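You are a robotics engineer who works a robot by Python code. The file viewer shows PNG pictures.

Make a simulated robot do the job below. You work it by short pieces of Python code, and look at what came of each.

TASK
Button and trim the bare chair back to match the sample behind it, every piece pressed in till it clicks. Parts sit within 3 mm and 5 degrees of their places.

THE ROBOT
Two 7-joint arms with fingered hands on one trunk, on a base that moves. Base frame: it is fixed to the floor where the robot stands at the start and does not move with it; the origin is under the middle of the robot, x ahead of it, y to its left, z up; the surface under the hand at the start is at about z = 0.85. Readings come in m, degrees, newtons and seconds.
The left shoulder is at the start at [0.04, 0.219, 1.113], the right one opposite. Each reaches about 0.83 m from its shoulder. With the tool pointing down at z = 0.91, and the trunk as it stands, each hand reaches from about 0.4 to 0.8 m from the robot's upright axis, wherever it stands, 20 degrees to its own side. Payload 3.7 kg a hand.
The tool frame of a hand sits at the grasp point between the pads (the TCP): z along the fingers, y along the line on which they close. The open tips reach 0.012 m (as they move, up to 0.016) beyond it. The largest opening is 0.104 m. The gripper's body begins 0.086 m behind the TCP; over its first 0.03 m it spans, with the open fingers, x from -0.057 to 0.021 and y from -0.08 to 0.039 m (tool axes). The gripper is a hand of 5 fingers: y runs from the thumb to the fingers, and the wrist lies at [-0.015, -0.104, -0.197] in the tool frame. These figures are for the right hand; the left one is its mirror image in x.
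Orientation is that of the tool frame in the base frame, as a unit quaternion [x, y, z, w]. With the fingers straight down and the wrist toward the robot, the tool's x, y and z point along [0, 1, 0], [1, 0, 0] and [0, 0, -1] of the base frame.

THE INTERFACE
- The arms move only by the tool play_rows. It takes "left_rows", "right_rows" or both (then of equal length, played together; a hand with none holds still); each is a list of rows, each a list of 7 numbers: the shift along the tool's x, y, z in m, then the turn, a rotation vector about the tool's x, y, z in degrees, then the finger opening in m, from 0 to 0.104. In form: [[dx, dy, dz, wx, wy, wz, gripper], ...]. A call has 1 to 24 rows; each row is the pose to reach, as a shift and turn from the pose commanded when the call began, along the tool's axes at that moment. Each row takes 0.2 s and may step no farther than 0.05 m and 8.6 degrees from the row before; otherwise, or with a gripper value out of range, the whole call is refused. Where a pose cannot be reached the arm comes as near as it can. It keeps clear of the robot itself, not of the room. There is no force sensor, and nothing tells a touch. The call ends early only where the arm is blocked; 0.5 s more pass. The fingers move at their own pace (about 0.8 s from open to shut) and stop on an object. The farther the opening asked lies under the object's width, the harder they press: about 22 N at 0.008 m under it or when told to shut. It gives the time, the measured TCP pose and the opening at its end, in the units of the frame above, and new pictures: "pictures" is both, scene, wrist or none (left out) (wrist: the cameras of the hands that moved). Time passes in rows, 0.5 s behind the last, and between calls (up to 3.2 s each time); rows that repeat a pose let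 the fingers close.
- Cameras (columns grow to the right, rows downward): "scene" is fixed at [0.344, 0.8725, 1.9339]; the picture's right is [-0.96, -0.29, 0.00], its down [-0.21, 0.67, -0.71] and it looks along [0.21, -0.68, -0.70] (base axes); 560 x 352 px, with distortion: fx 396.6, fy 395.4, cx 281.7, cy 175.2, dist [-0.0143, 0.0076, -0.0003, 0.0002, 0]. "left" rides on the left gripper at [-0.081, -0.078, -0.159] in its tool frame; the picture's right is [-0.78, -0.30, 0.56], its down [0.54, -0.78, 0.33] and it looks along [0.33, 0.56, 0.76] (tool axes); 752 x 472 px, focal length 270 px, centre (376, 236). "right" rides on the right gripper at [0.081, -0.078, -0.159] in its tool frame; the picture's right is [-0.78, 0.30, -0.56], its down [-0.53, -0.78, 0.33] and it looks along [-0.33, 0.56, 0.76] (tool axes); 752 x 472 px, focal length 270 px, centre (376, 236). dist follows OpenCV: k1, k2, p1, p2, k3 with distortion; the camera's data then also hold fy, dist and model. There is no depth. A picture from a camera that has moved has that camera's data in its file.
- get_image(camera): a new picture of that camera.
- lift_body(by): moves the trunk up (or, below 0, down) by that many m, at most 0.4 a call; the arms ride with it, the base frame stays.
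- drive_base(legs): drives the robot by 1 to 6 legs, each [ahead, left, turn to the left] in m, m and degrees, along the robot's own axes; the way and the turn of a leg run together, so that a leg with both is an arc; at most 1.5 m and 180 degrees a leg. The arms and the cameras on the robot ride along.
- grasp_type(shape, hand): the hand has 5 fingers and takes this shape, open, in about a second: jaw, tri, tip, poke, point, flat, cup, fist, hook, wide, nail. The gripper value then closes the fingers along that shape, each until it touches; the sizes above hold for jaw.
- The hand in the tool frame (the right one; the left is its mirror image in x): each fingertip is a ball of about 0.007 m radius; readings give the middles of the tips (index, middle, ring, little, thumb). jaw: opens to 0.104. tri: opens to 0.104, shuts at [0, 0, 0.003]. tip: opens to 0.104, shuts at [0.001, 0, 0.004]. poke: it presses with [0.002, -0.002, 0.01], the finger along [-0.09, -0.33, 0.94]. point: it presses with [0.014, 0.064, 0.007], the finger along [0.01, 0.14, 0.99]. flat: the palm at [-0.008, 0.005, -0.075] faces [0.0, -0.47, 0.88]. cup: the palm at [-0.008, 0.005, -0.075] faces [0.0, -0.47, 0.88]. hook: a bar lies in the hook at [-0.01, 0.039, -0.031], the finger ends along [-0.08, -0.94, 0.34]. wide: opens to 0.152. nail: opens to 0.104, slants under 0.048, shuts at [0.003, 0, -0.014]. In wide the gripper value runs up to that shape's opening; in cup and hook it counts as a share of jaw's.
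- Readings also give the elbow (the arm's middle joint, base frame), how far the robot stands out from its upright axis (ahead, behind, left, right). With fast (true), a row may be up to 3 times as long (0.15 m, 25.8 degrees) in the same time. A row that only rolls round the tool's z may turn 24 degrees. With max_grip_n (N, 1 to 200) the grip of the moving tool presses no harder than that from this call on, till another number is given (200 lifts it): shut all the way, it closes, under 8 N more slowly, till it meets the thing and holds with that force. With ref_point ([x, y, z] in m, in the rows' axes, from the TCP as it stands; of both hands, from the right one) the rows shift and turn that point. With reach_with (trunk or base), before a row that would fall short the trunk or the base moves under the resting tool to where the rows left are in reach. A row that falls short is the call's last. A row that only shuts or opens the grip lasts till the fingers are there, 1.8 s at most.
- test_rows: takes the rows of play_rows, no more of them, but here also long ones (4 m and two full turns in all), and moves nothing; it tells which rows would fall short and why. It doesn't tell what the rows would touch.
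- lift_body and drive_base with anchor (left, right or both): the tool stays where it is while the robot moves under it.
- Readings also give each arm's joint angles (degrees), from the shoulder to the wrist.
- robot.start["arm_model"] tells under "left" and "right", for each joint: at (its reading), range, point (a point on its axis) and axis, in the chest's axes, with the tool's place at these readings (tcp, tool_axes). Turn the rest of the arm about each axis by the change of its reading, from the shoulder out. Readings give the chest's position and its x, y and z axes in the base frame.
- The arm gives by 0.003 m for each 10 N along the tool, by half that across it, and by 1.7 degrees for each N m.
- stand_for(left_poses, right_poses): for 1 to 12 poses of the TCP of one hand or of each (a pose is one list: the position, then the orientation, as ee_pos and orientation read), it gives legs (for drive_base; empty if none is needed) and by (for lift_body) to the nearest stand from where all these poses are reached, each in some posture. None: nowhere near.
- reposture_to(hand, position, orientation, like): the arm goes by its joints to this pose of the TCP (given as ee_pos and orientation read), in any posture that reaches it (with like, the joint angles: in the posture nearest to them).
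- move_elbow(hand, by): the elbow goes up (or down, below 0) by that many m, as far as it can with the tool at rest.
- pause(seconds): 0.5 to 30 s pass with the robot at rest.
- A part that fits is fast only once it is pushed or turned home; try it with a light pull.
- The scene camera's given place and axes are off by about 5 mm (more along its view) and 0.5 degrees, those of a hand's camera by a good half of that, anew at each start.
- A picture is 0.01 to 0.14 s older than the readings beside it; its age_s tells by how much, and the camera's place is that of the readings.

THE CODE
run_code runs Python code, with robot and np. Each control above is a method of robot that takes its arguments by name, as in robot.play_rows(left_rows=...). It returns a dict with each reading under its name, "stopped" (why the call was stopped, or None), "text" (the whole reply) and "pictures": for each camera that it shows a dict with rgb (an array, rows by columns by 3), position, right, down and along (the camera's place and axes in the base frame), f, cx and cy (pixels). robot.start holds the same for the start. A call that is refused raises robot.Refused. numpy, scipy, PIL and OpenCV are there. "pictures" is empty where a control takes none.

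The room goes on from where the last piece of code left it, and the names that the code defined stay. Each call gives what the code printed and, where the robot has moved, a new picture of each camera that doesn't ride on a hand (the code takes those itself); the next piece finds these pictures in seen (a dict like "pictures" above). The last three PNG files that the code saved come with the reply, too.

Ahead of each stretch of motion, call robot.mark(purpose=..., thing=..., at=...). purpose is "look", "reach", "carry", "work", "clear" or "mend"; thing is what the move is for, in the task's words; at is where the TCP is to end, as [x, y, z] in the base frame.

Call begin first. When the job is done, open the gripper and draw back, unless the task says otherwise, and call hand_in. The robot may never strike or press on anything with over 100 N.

Request:
begin()

```text
The code runs in /workdir/runs/start0.
time_s: 0.0
left_ee_pos: [0.5521, 0.1564, 1.101]
left_orientation: [0.706, 0.708, -0.002, 0.0]
left_gripper_width: 0.1039
left_shape: jaw
left_fingertips: [[-0.0055, 0.0581, 0.0027], [0.0112, 0.0596, 0.0046], [0.0282, 0.0604, 0.0002], [0.043, 0.0568, -0.0187], [-0.0003, -0.0593, 0.0021]]
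left_joint angles: [97.7, 35.5, -66.1, 93.6, 66.7, -96.8, 51.8]
left_elbow: [0.3029, 0.3855, 1.1582]
right_ee_pos: [0.4548, -0.1882, 1.1311]
right_orientation: [0.707, 0.707, 0.0, 0.0]
right_gripper_width: 0.1035
right_shape: jaw
right_fingertips: [[0.0063, 0.0577, 0.0028], [-0.0115, 0.059, 0.0038], [-0.0273, 0.0588, 0.0005], [-0.0432, 0.0572, -0.0181], [-0.0001, -0.0584, 0.0019]]
right_joint angles: [93.5, 42.3, -49.4, 112.0, -107.9, 113.2, -122.7]
right_elbow: [0.283, -0.4181, 1.141]
trunk travel left (down, up): [-0.35, 0.121]
robot x, y, heading: [0.0002, -0.0028, 0.0]
stands out: [0.628, 0.373, 0.464, 0.498]
chest position: [0.0016, -0.0001, 1.1165]
chest axes: [[1.0, 0.0, -0.0021], [0.0, 1.0, 0.0001], [0.0021, -0.0001, 1.0]]
at 0 s; pictures: scene
```

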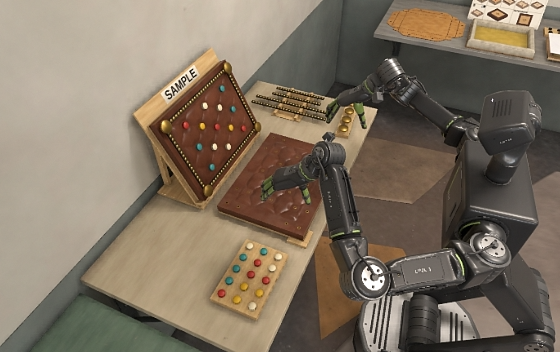

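```python
from PIL import Image
import cv2
print(robot.start.keys())
print(robot.start['arm_model'])
def save(p,name,s=1):
    im=Image.fromarray(p['rgb'])
    if s!=1: im=im.resize((int(im.width*s),int(im.height*s)),Image.LANCZOS)
    im.save(name)
P={}
for c in ['scene','left','right']:
    r=robot.get_image(camera=c)
    print(r.keys())
    P[c]=r['pictures'][c]
    print({k:v for k,v in P[c].items() if k!='rgb'})
save(P['scene'],'s.png',3);save(P['left'],'l.png',2);save(P['right'],'r.png',2)
```

```text
dict_keys(['stopped', 'text', 'time_s', 'left_ee_pos', 'left_orientation', 'left_gripper_width', 'left_shape', 'left_fingertips', 'left_joint angles', 'left_elbow', 'right_ee_pos', 'right_orientation', 'right_gripper_width', 'right_shape', 'right_fingertips', 'right_joint angles', 'right_elbow', 'trunk travel left (down, up)', 'robot x, y, heading', 'stands out', 'chest position', 'chest axes', 'pictures', 'arm_model'])
{'left': {'at': [97.66, 35.48, -66.06, 93.6, 66.69, -96.8, 51.77], 'range': [[-66.0, 170.0], [-23.0, 147.0], [-147.0, 147.0], [2.0, 144.0], [-164.0, 164.0], [-115.0, 115.0], [-172.0, 172.0]], 'point': [[0.0377, 0.1508, -0.0024], [0.0377, 0.2193, -0.0024], [0.1145, 0.2745, 0.0081], [0.303, 0.3885, 0.042], [0.359, 0.3262, 0.0885], [0.4424, 0.171, 0.1813], [0.4756, 0.171, 0.1375]], 'axis': [[0.0, -1.0, 0.0001], [-0.1353, 0.0001, 0.9908], [-0.8068, -0.5805, -0.1101], [0.3571, -0.3306, -0.8736], [-0.4191, 0.7792, -0.4661], [-0.6253, -0.6199, -0.474], [-0.604, -0.0001, 0.797]], 'slides': [False, False, False, False, False, False, False], 'tcp': [0.5474, 0.156, -0.0156], 'tool_axes': [[-0.0011, 1.0, -0.0007], [1.0, 0.0011, 0.0027], [0.0028, -0.0007, -1.0]]}, 'right': {'at': [93.46, 42.25, -49.39, 112.05, -107.88, 113.23, -122.72], 'range': [[-66.0, 170.0], [-23.0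, 147.0], [-147.0, 147.0], [2.0, 144.0], [-164.0, 164.0], [-115.0, 115.0], [-172.0, 172.0]], 'point': [[0.0377, -0.1505, -0.0023], [0.0377, -0.219, -0.0023], [0.108, -0.283, 0.0021], [0.2814, -0.4211, 0.026], [0.3133, -0.3568, 0.0895], [0.3446, -0.2029, 0.2118], [0.3779, -0.2029, 0.168]], 'axis': [[0.0, -1.0, 0.0001], [0.0625, -0.0001, -0.998], [0.7387, -0.6724, 0.0463], [-0.4843, -0.4817, 0.7304], [0.1573, 0.7733, 0.6142], [-0.6704, 0.5403, -0.5086], [0.6044, -0.0001, -0.7967]], 'slides': [False, False, False, False, False, False, False], 'tcp': [0.4497, -0.1879, 0.0149], 'tool_axes': [[-0.0001, 1.0, -0.0002], [1.0, 0.0001, 0.0032], [0.0032, -0.0002, -1.0]]}}
dict_keys(['stopped', 'text', 'taken', 'pictures'])
{'position': array([0.344 , 0.8725, 1.9339]), 'right': array([-0.9561, -0.2932,  0.    ]), 'down': array([-0.2066,  0.6736, -0.7096]), 'along': array([ 0.208 , -0.6784, -0.7046]), 'f': 396.6, 'cx': 281.7, 'cy': 175.2, 'fy': 395.4, 'dist': array([-0.0143,  0.0076, -0.0003,  0.0002,  0.    ]), 'model': 'radial', 'age_s': 0.029}
dict_keys(['stopped', 'text', 'taken', 'pictures'])
{'position': array([0.4745, 0.0738, 1.2591]), 'right': array([-0.2953, -0.7773, -0.5555]), 'down': array([-0.7777,  0.5333, -0.3328]), 'along': array([ 0.5549,  0.3338, -0.762 ]), 'f': 269.5, 'cx': 376.0, 'cy': 236.0, 'age_s': 0.031}
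dict_keys(['stopped', 'text', 'taken', 'pictures'])
{'position': array([ 0.3757, -0.107 ,  1.2887]), 'right': array([ 0.2978, -0.775 ,  0.5574]), 'down': array([-0.7764, -0.5364, -0.331 ]), 'along': array([ 0.5556, -0.3342, -0.7614]), 'f': 269.5, 'cx': 376.0, 'cy': 236.0, 'age_s': 0.039}
at 0 s; pictures: s.png, l.png, r.png
```

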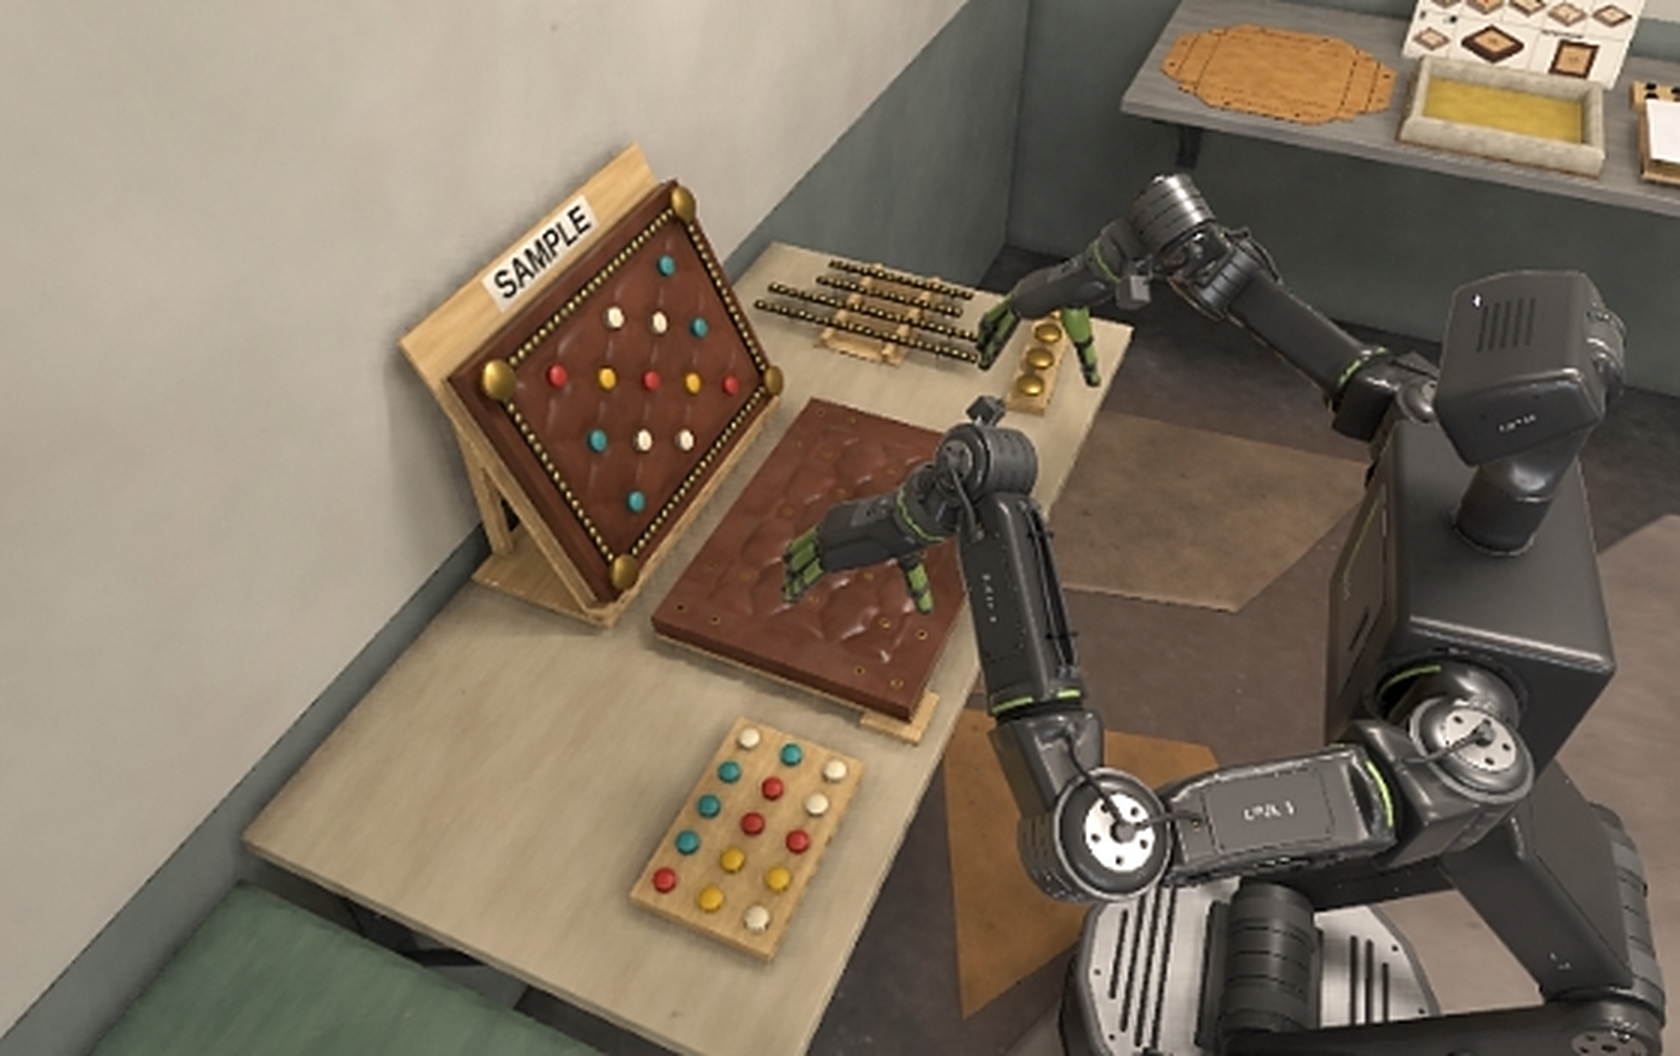

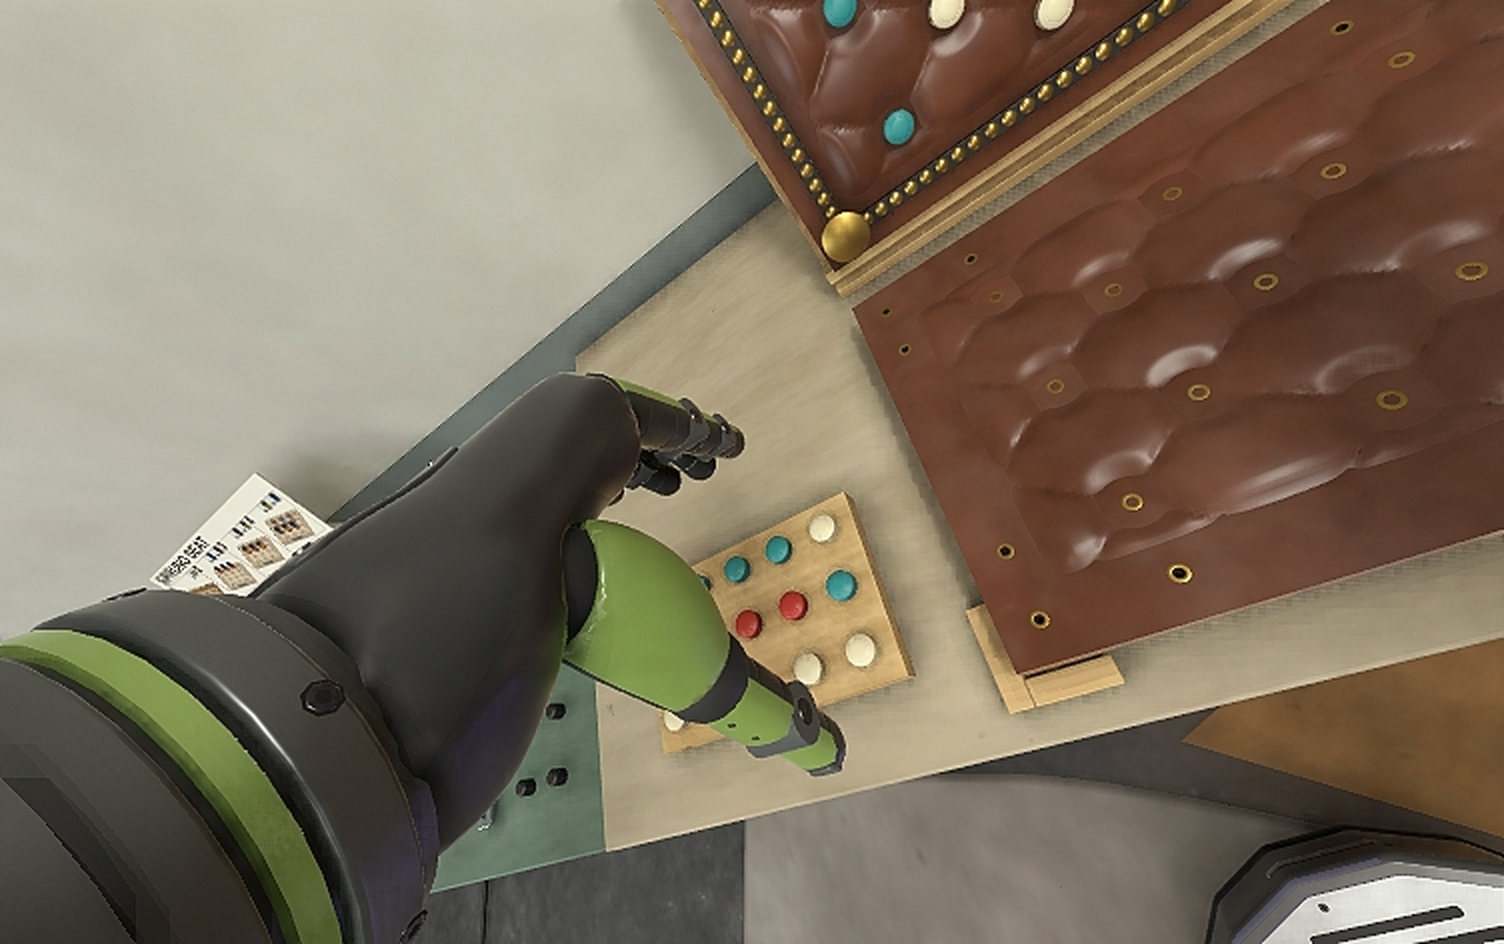

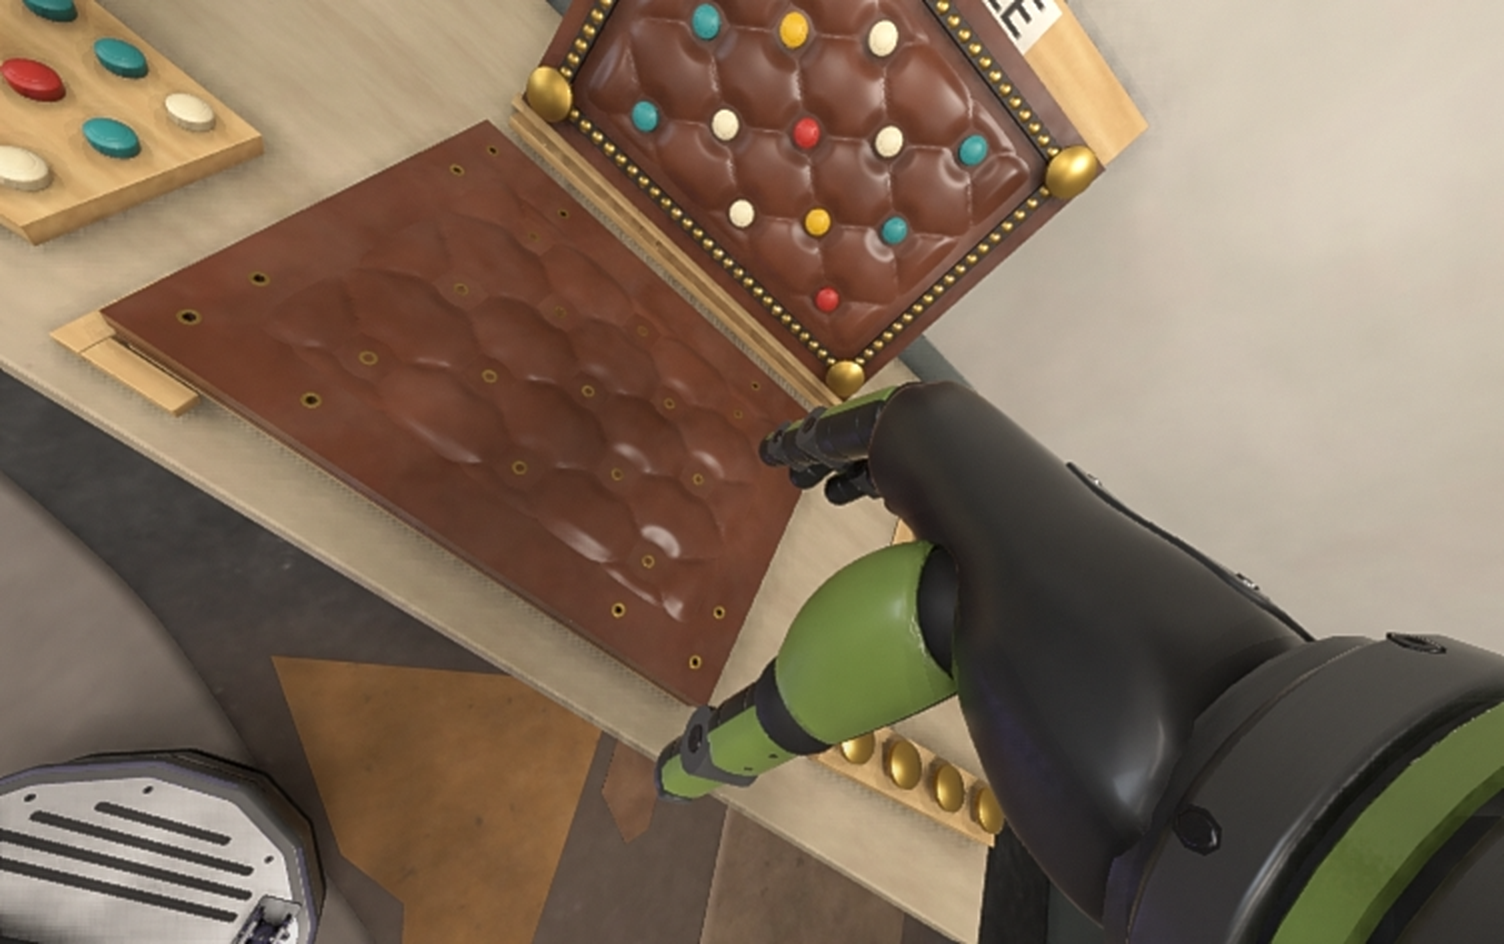

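```python
def crop(p,box,s,name,grid=None):
    im=Image.fromarray(p['rgb']).crop(box)
    im=im.resize((int(im.width*s),int(im.height*s)),Image.BICUBIC)
    if grid:
        from PIL import ImageDraw
        d=ImageDraw.Draw(im)
        for x in range((box[0]//grid+1)*grid,box[2],grid):
            X=(x-box[0]+.5)*s; d.line([(X,0),(X,8)],fill=(0,255,255)); d.text((X+2,8),str(x),fill=(0,255,255))
        for y in range((box[1]//grid+1)*grid,box[3],grid):
            Y=(y-box[1]+.5)*s; d.line([(0,Y),(8,Y)],fill=(0,255,255)); d.text((10,Y-5),str(y),fill=(0,255,255))
    im.save(name)
crop(P['scene'],(240,70,390,150),10,'a.png',10)
crop(P['scene'],(125,40,275,215),7,'b.png',10)
crop(P['scene'],(200,190,330,330),8,'c.png',10)
```

```text
at 0 s; pictures: a.png, b.png, c.png
```

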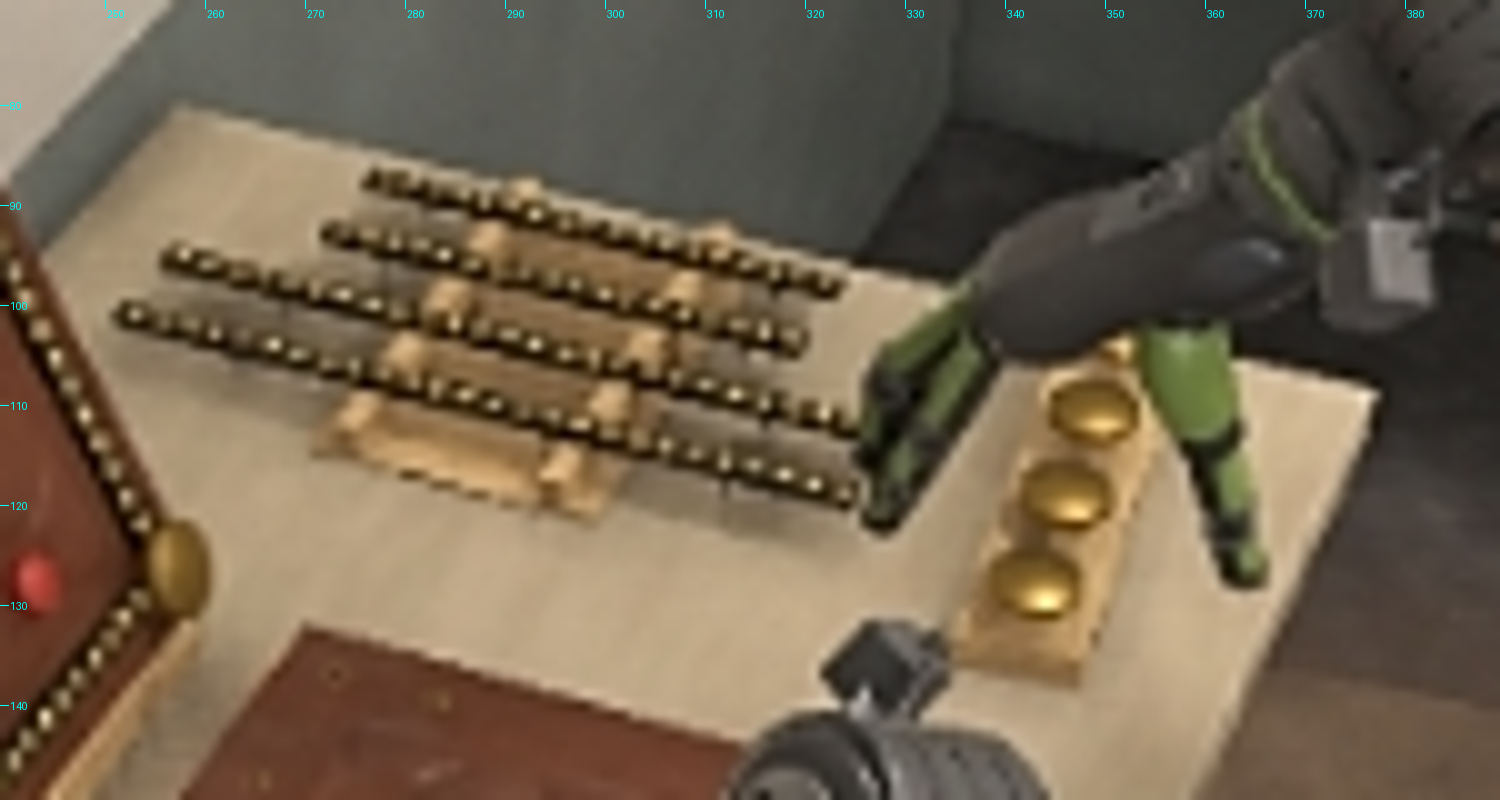

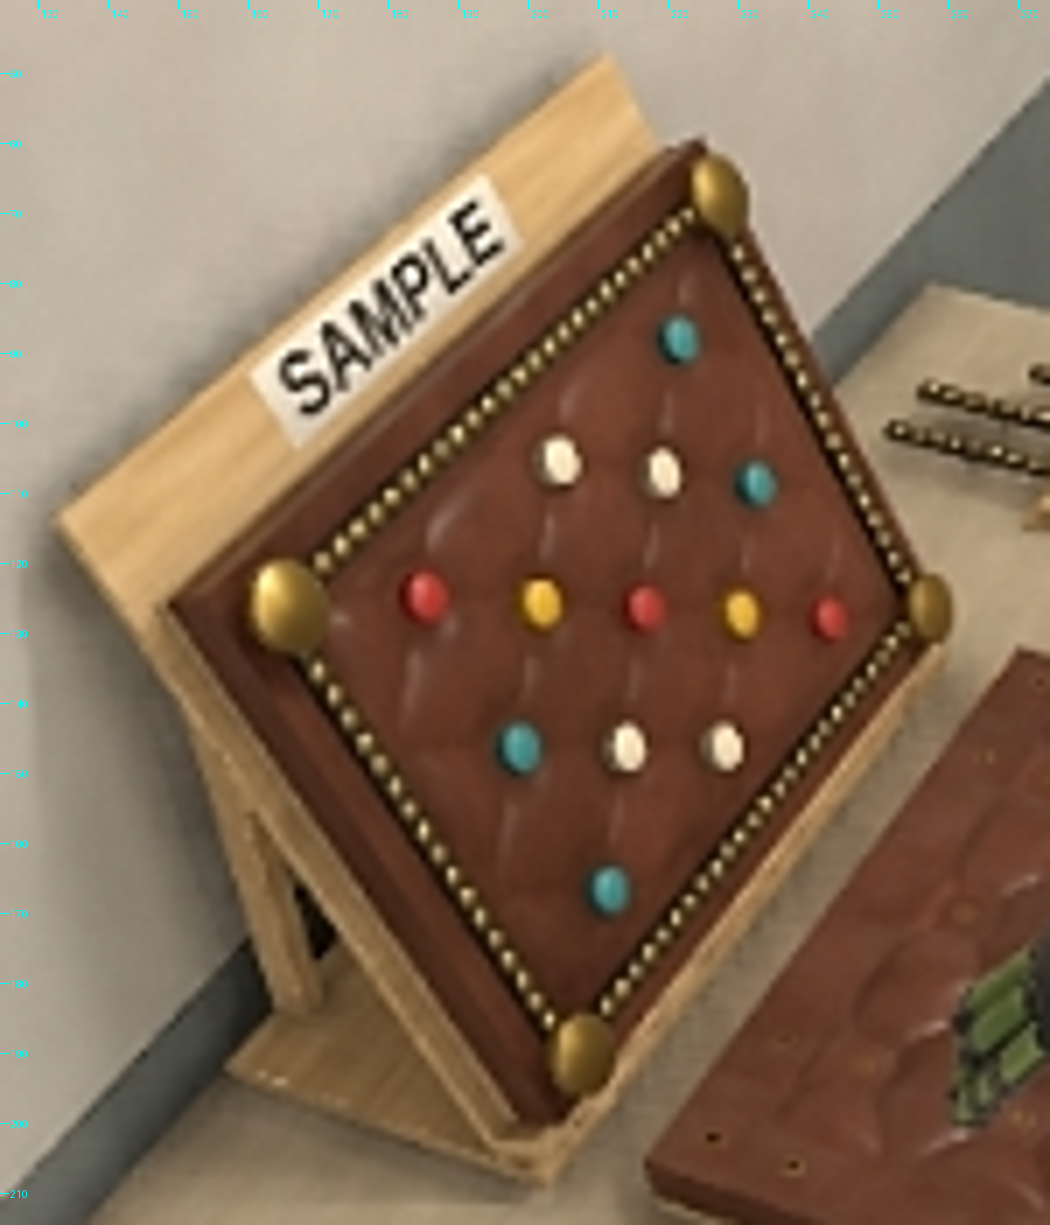

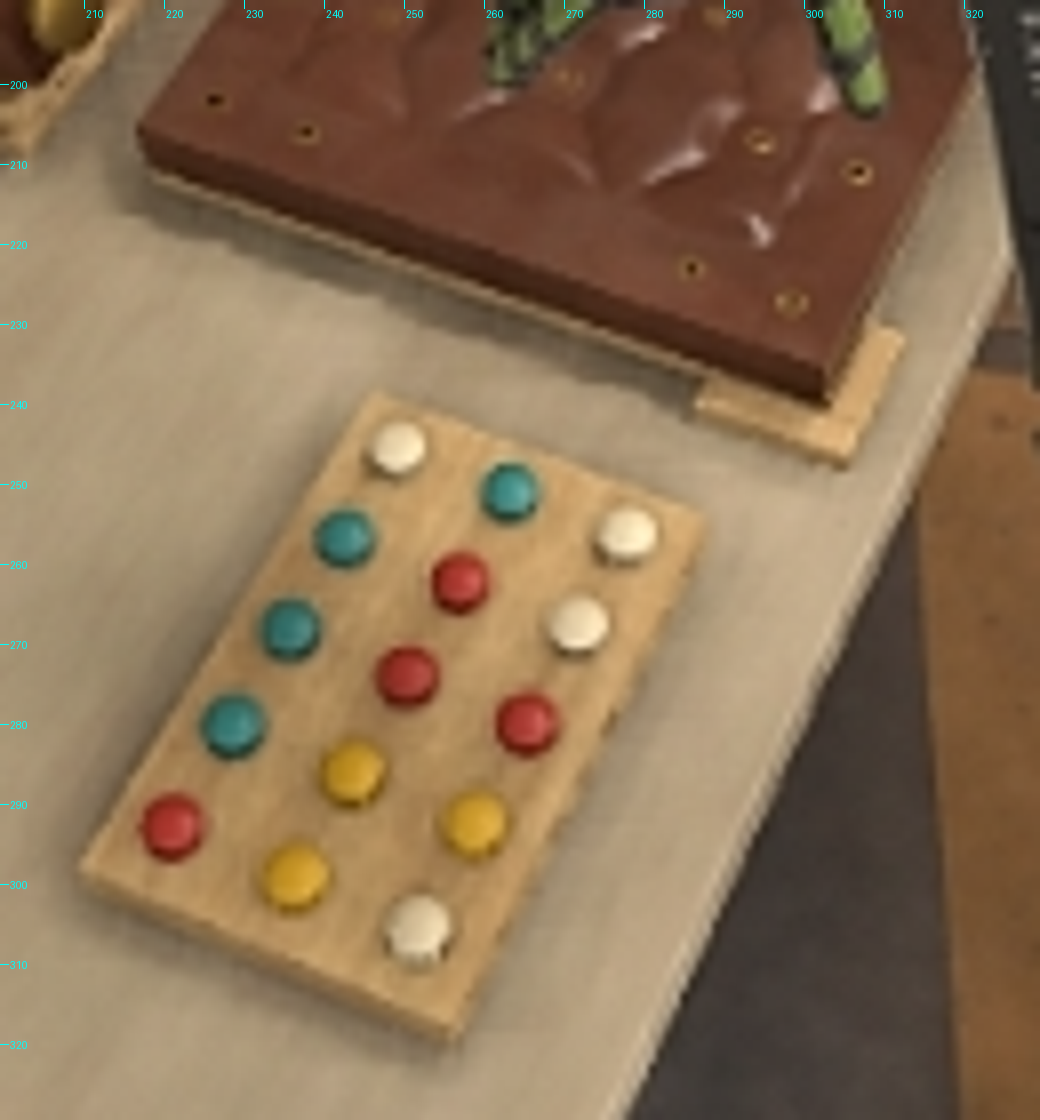

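```python
from scipy.spatial.transform import Rotation as Rot
from scipy.optimize import least_squares
np.set_printoptions(precision=4,suppress=True,linewidth=150)
def camR(p): return np.array([p['right'],p['down'],p['along']])
def proj(p,X):
    X=np.atleast_2d(X); c=(X-p['position'])@camR(p).T
    x=c[:,0]/c[:,2]; y=c[:,1]/c[:,2]
    if 'dist' in p:
        k1,k2,p1,p2,k3=p['dist']; r2=x*x+y*y; g=1+k1*r2+k2*r2*r2+k3*r2**3
        x,y=x*g+2*p1*x*y+p2*(r2+2*x*x), y*g+p1*(r2+2*y*y)+2*p2*x*y
    return np.c_[p['f']*x+p['cx'],p.get('fy',p['f'])*y+p['cy']]
def ray(p,uv):
    x=(uv[0]-p['cx'])/p['f']; y=(uv[1]-p['cy'])/p.get('fy',p['f'])
    if 'dist' in p:
        x,y=cv2.undistortPoints(np.array([[[x,y]]]),np.eye(3),np.array(p['dist']))[0,0]
    d=np.array([x,y,1])@camR(p); return d/np.linalg.norm(d)
def onz(p,uv,z):
    d=ray(p,uv); return p['position']+d*(z-p['position'][2])/d[2]
def tri(obs):
    A=np.zeros((3,3));b=np.zeros(3)
    for p,uv in obs:
        d=ray(p,uv);M=np.eye(3)-np.outer(d,d);A+=M;b+=M@p['position']
    X=np.linalg.solve(A,b)
    return X,[np.round(proj(p,X)[0]-uv,1) for p,uv in obs]
L,R,S=P['left'],P['right'],P['scene']
h=lambda u,v:np.array([u/2-.25,v/2-.25])
pairs={'cNL':((1040,620),(189,317)),'sL_n':((1006,551),(259,278)),'sN_l':((1180,573),(311,400)),'cFL':((886,312),(492,150)),'sL_f':((905,349),(457,170)),'sF_l':((970,259),(563,213)),'sF_r':((1342,27),(755,385)),
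'b40':((1132,502),(368,358)),'b41':((1392,399),(519,467)),'b30':((1198,392),(489,376)),'b31':((1471,270),(617,474)),'b20':((1055,386),(461,289)),'b21':((1266,282),(588,391)),'b10':((1114,290),(560,312)),'b11':((1333,171),(670,403)),'b00':((996,297),(533,237)),'b01':((1172,193),(643,331)),'b02':((1401,60),(738,413)),
'white':((822,527),(189,110)),'teal':((841,585),(111,136)),'teal2':((778,549),(120,57)),'red':((793,605),(31,78))}
for k,(a,b) in pairs.items():
    print(k,*tri([(L,h(*a)),(R,h(*b))]))
for k,a,b in [('white',(822,527),(249.2,245.3)),('teal',(841,585),(263.2,250.8)),('white2',(860,650),(277.8,256)),('cNL',(1040,620),(298.3,227)),('cFL',(886,312),(226.3,201.7))]:
    print(k,*tri([(L,h(*a)),(S,np.array(b))]))
for k,a,b in [('boss1',(857,745),(343,127.5)),('boss2',(901,763),(346,118.5)),('boss3',(946,785),(348.7,110.3))]:
    print(k,*tri([(R,h(*a)),(S,np.array(b))]))
```

```text
cNL [0.5315 0.0967 0.8827] [array([0.4, 3.2]), array([ 3.9, -1.1])]
sL_n [0.5767 0.0913 0.885 ] [array([0.4, 2.9]), array([ 3.2, -1.1])]
sN_l [0.5234 0.0208 0.8821] [array([0.7, 3.5]), array([ 3.2, -1.4])]
cFL [0.8004 0.0665 0.889 ] [array([0.6, 1.7]), array([ 1.3, -1.1])]
sL_f [0.7566 0.0711 0.8879] [array([0.6, 1.9]), array([ 1.6, -1.2])]
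sF_l [ 0.7948 -0.0083  0.887 ] [array([0.5, 1.7]), array([ 1.2, -1. ])]
sF_r [ 0.7712 -0.2521  0.884 ] [array([0.3, 2.1]), array([ 0.9, -0.8])]
b40 [0.569  0.0161 0.8823] [array([0.6, 3. ]), array([ 2.6, -1.3])]
b41 [ 0.5562 -0.1055  0.882 ] [array([0.9, 3.5]), array([ 2.1, -1.4])]
b30 [ 0.6083 -0.0494  0.8824] [array([0.7, 2.9]), array([ 2. , -1.3])]
b31 [ 0.5958 -0.1721  0.8806] [array([0.8, 3.3]), array([ 1.7, -1.3])]
b20 [0.6597 0.0062 0.8845] [array([0.6, 2.4]), array([ 1.8, -1.1])]
b21 [ 0.6475 -0.1156  0.8822] [array([0.6, 2.5]), array([ 1.4, -1.1])]
b10 [ 0.6986 -0.0597  0.8844] [array([0.5, 2.2]), array([ 1.4, -1.1])]
b11 [ 0.6877 -0.1821  0.8817] [array([0.4, 2.2]), array([ 1.1, -0.9])]
b00 [ 0.7501 -0.004   0.8847] [array([0.6, 2. ]), array([ 1.4, -1.1])]
b01 [ 0.7396 -0.1263  0.8826] [array([0.5, 2.1]), array([ 1.1, -0.9])]
b02 [ 0.7264 -0.2476  0.8825] [array([0.3, 2.1]), array([ 0.9, -0.8])]
white [0.6655 0.2034 0.8718] [array([0.4, 2.7]), array([ 3.7, -1.1])]
teal [0.6156 0.2091 0.8701] [array([0.2, 2.7]), array([ 4.2, -0.8])]
teal2 [0.6697 0.2478 0.8715] [array([0.3, 2.6]), array([ 3.9, -0.9])]
red [0.6198 0.2536 0.8708] [array([0.1, 3. ]), array([ 5.2, -0.6])]
white [0.6607 0.1973 0.8867] [array([0.4, 1.1]), array([-0.4, -0.3])]
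teal [0.6121 0.2027 0.8844] [array([0.5, 1.3]), array([-0.5, -0.3])]
white2 [0.5629 0.2085 0.8854] [array([0.9, 1.9]), array([-0.8, -0.3])]
cNL [0.5288 0.0939 0.9033] [array([1.5, 2.3]), array([-0.8, -0.2])]
cFL [0.7899 0.0655 0.9072] [array([-0.2, -0.9]), array([0.2, 0.4])]
boss1 [ 0.4825 -0.4637  0.9041] [array([ 1.4, -1.5]), array([0.6, 0.6])]
boss2 [ 0.4781 -0.4888  0.9333] [array([ 1.7, -1.4]), array([0.5, 0.7])]
boss3 [ 0.4772 -0.54    0.9395] [array([ 2., -1.]), array([0.4, 0.8])]
at 0 s; pictures: none, as the robot has not moved
```

```python
crop(R,(0,0,150,170),7,'a.png',10)
crop(L,(480,170,640,330),7,'b.png',10)
crop(R,(390,340,510,440),9,'c.png',10)
print(robot.start['text'][:50])
```

```text
time_s: 0.0
left_ee_pos: [0.5521, 0.1564, 1.101]
l
at 0 s; pictures: a.png, b.png, c.png
```

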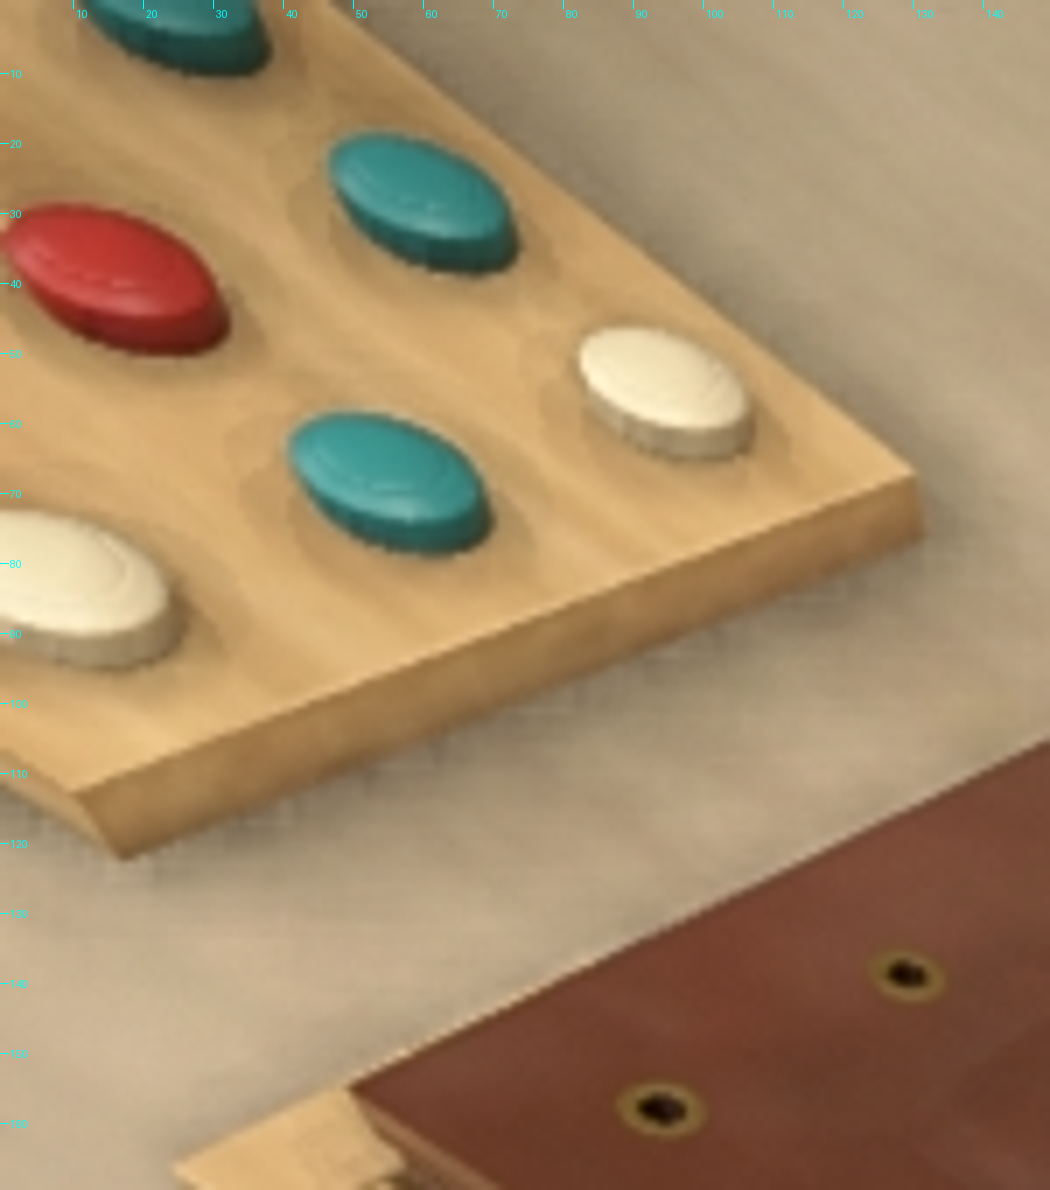

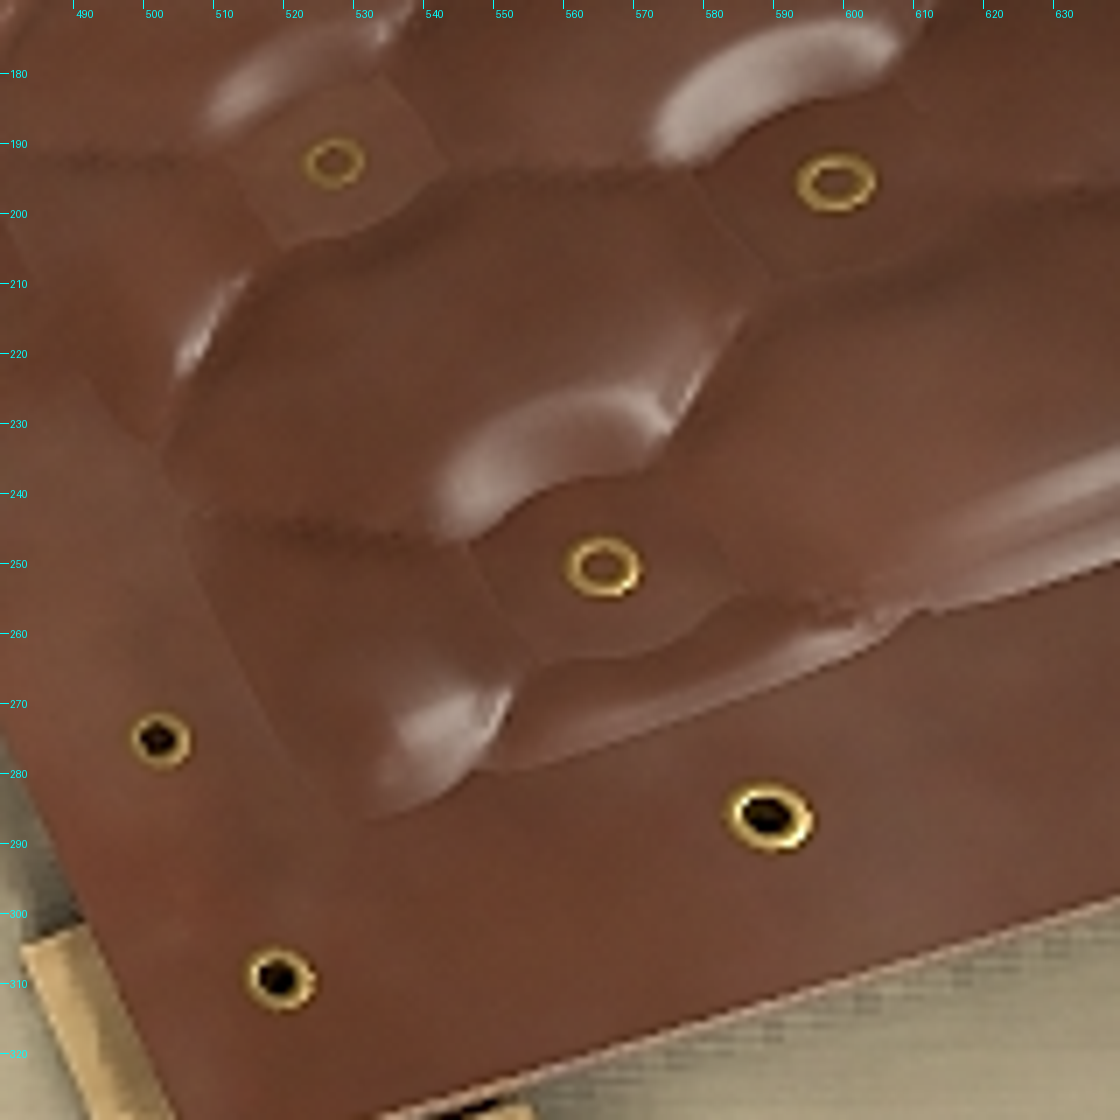

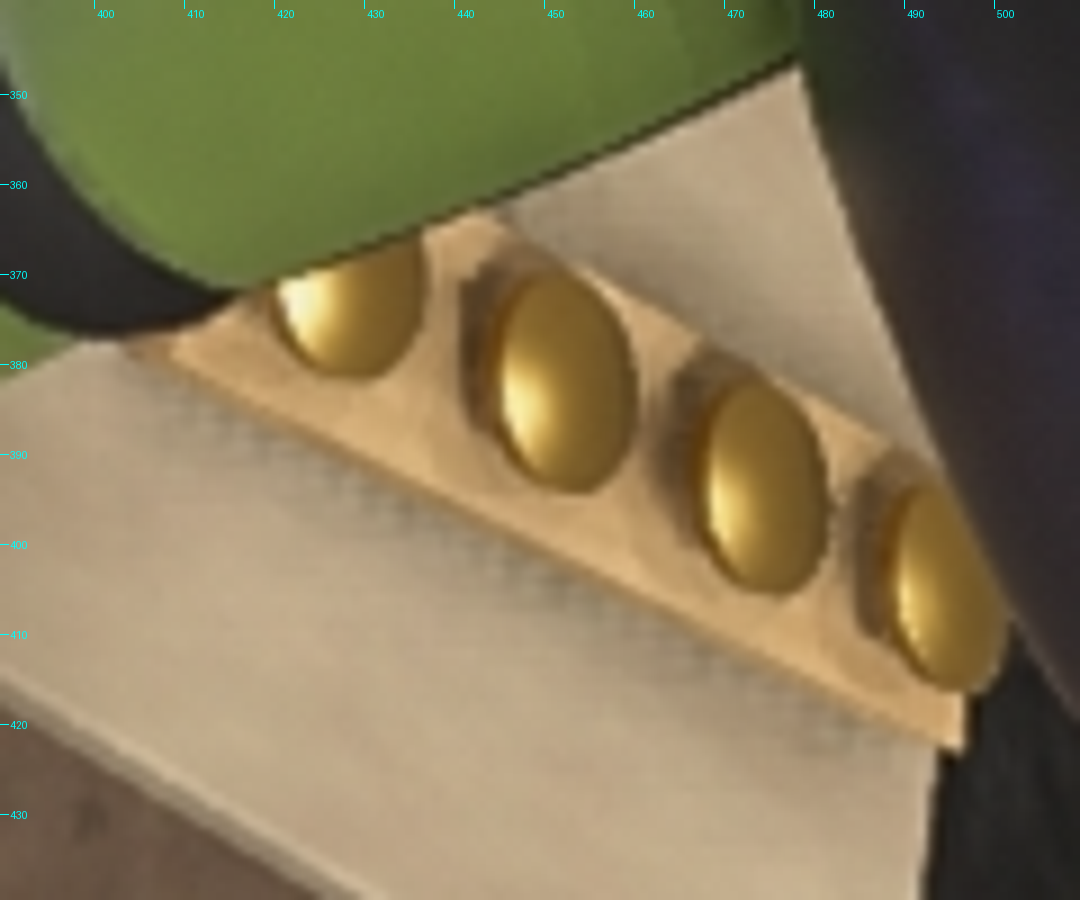

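```python
from scipy import ndimage as ndi
import copy,pickle
CAL={'left':np.zeros(6),'right':np.zeros(6),'scene':np.zeros(6)}
def corr(p,cal=None,dv=None):
    c=CAL[p['cam']] if cal is None else cal
    if dv is not None: c=c+dv
    Rm=camR(p); q=dict(p)
    q['position']=p['position']+c[:3]@Rm
    R2=Rot.from_rotvec(c[3:]).as_matrix().T@Rm
    q['right'],q['down'],q['along']=R2
    return q
V=[]
def addview(p,cam,r=None):
    p=dict(p);p['cam']=cam;p['id']=len(V)
    if r is not None and cam!='scene':
        p['tcp']=np.array(r[cam+'_ee_pos']);p['q']=np.array(r[cam+'_orientation']);p['tips']=np.array(r[cam+'_fingertips'])
    V.append(p);return p
S=addview(P['scene'],'scene');L=addview(P['left'],'left',robot.start);R=addview(P['right'],'right',robot.start)
def rect(p,c,half=0.012,step=0.00025,hy=None):
    hy=hy or half
    gx=np.arange(-half,half+step/2,step);gy=np.arange(-hy,hy+step/2,step)
    X,Y=np.meshgrid(c[0]-gx,c[1]-gy,indexing='ij')
    uv=proj(p,np.c_[X.ravel(),Y.ravel(),np.full(X.size,c[2])]).astype(np.float32)
    im=cv2.remap(p['rgb'],uv[:,0].reshape(X.shape),uv[:,1].reshape(X.shape),cv2.INTER_CUBIC)
    return im,X,Y
def findring(p,c,r0=0.0046,search=0.005):
    st=0.0002
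    im,X,Y=rect(p,c,search+0.009,st)
    f=im.astype(float); g=np.clip((f[...,1]-f[...,2]),0,None)
    med=np.median(g); g=np.tanh(np.clip(g-med,-10,None)/35)
    k=np.arange(-0.0084,0.00841,st);rr=np.hypot(*np.meshgrid(k,k))
    K=np.exp(-((rr-r0)/0.0011)**2)*1.0;m=rr<0.0084;K=(K-K[m].mean())*m
    cc=cv2.matchTemplate(g.astype(np.float32),K.astype(np.float32),cv2.TM_CCOEFF_NORMED)
    i,j=np.unravel_index(cc.argmax(),cc.shape);o=len(k)//2
    return np.array([X[i+o,j+o],Y[i+o,j+o],c[2]]),cc.max(),im
# board model
def bframe(B):
    a=B[3];return np.array([[np.cos(a),-np.sin(a),0],[np.sin(a),np.cos(a),0],[0,0,1]])
B=np.array([0.6475,-0.1156,0.883,np.radians(-6.1)])
loc={}
for i in range(5):
    n=3 if i%2==0 else 2
    for j in range(n):
        loc[f'b{i}{j}']=np.array([(2-i)*0.0455,((n-1)/2-j)*0.1225,0])
for k,(sx,sy) in {'NL':(-1,1),'NR':(-1,-1),'FL':(1,1),'FR':(1,-1)}.items():
    loc['c'+k]=np.array([sx*0.135,sy*0.198,0])
    loc['s'+k[1]+'_'+k[0].lower()]=np.array([sx*0.090,sy*0.198,0])
    loc['s'+k[0]+'_'+k[1].lower()]=np.array([sx*0.135,sy*0.1225,0])
PT={k:B[:3]+bframe(B)@v for k,v in loc.items()}
OBS=[]
tiles=[]
for p in (L,R):
    row=[]
    for k in loc:
        uv=proj(p,PT[k])[0]
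        if not(5<uv[0]<747 and 5<uv[1]<467): continue
        X,s,im=findring(p,PT[k],search=0.009)
        print(p['cam'],k,(X-PT[k])[:2]*1000,round(s,2),proj(p,X)[0].round(1))
        if s>0.5: OBS.append((p['id'],k,proj(p,X)[0]))
im,_,_=rect(L,B[:3],0.2,0.0005,0.26);im2,_,_=rect(R,B[:3],0.2,0.0005,0.26)
Image.fromarray(np.vstack([im,im2])).save('a.png')
```

```text
left b00 [ 5.2 -2.2] 0.56 [497.4 147.8]
left b01 [ 4.8 -2.4] 0.62 [585.6  96.3]
left b02 [ 4.2 -2.4] 0.69 [700.3  29.4]
left b10 [ 4.2 -1.8] 0.67 [556.2 144.6]
left b11 [ 3.8 -1.8] 0.7 [666.2  85. ]
left b20 [ 3.8 -1.6] 0.68 [527.  192.6]
left b21 [ 3.4 -1.4] 0.71 [632.4 140.4]
left b30 [ 3.  -1.2] 0.71 [598.8 195.6]
left b31 [ 2.6 -1. ] 0.74 [735.2 134.7]
left b40 [ 2.6 -1.4] 0.7 [565.6 250.4]
left b41 [ 2.4 -0.8] 0.76 [695.5 199.4]
left cNL [ 1.2 -0.2] 0.77 [519.2 309.4]
left sL_n [ 2.2 -0.4] 0.76 [502.1 275.1]
left sN_l [ 0.8 -1. ] 0.79 [589.3 286.1]
left cFL [ 7.6 -1.6] 0.6 [442.7 155.4]
left sL_f [ 6.6 -1.4] 0.67 [452.  174.2]
left sF_l [ 7.4 -2.6] 0.68 [484.9 129. ]
left sF_r [ 6.6 -3.2] 0.74 [670.5  13.3]
right b00 [-2.   0.6] 0.39 [266.5 117.7]
right b01 [-2.2  0.8] 0.39 [320.8 164.8]
right b02 [-3.2  1. ] 0.34 [368.5 206.6]
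right b10 [-3.   1.4] 0.46 [279.5 155.4]
right b11 [-3.6  1.2] 0.4 [334.3 201.3]
right b20 [-3.2  1.2] 0.53 [230.3 144.1]
right b21 [-3.8  1.2] 0.45 [293.7 195.1]
right b22 [-4.2  1.2] 0.39 [348.6 239.2]
right b30 [-4.2  1.4] 0.54 [244.4 187.6]
right b31 [-4.8  1.4] 0.46 [308.3 236.7]
right b40 [-4.6  1.4] 0.59 [183.7 178.4]
right b41 [-5.   1.6] 0.57 [259.4 233.3]
right b42 [-5.4  1.4] 0.49 [323.8 280.1]
right cNL [-6.4  2.6] 0.74 [ 94.1 158.1]
right sL_n [-5.2  2.6] 0.69 [129.1 138.7]
right sN_l [-6.6  1.6] 0.66 [155.1 199.5]
right cNR [-7.8  0.8] 0.51 [347.2 330.6]
right sR_n [-6.8  0.6] 0.48 [359.1 305.8]
right sN_r [-7.4  1.8] 0.55 [308.9 304.4]
right cFL [0.  1.8] 0.48 [246.   74.8]
right sL_f [-1.   1.8] 0.44 [228.2  84.6]
right sF_l [0.  0.8] 0.43 [281.3 106.4]
right cFR [4.4 9.6] 0.1 [399.9 211. ]
right sR_f [ 1.  -5.2] 0.16 [397.8 230.1]
right sF_r [-0.4  0.4] 0.36 [377.2 192.4]
at 0 s; pictures: a.png
```

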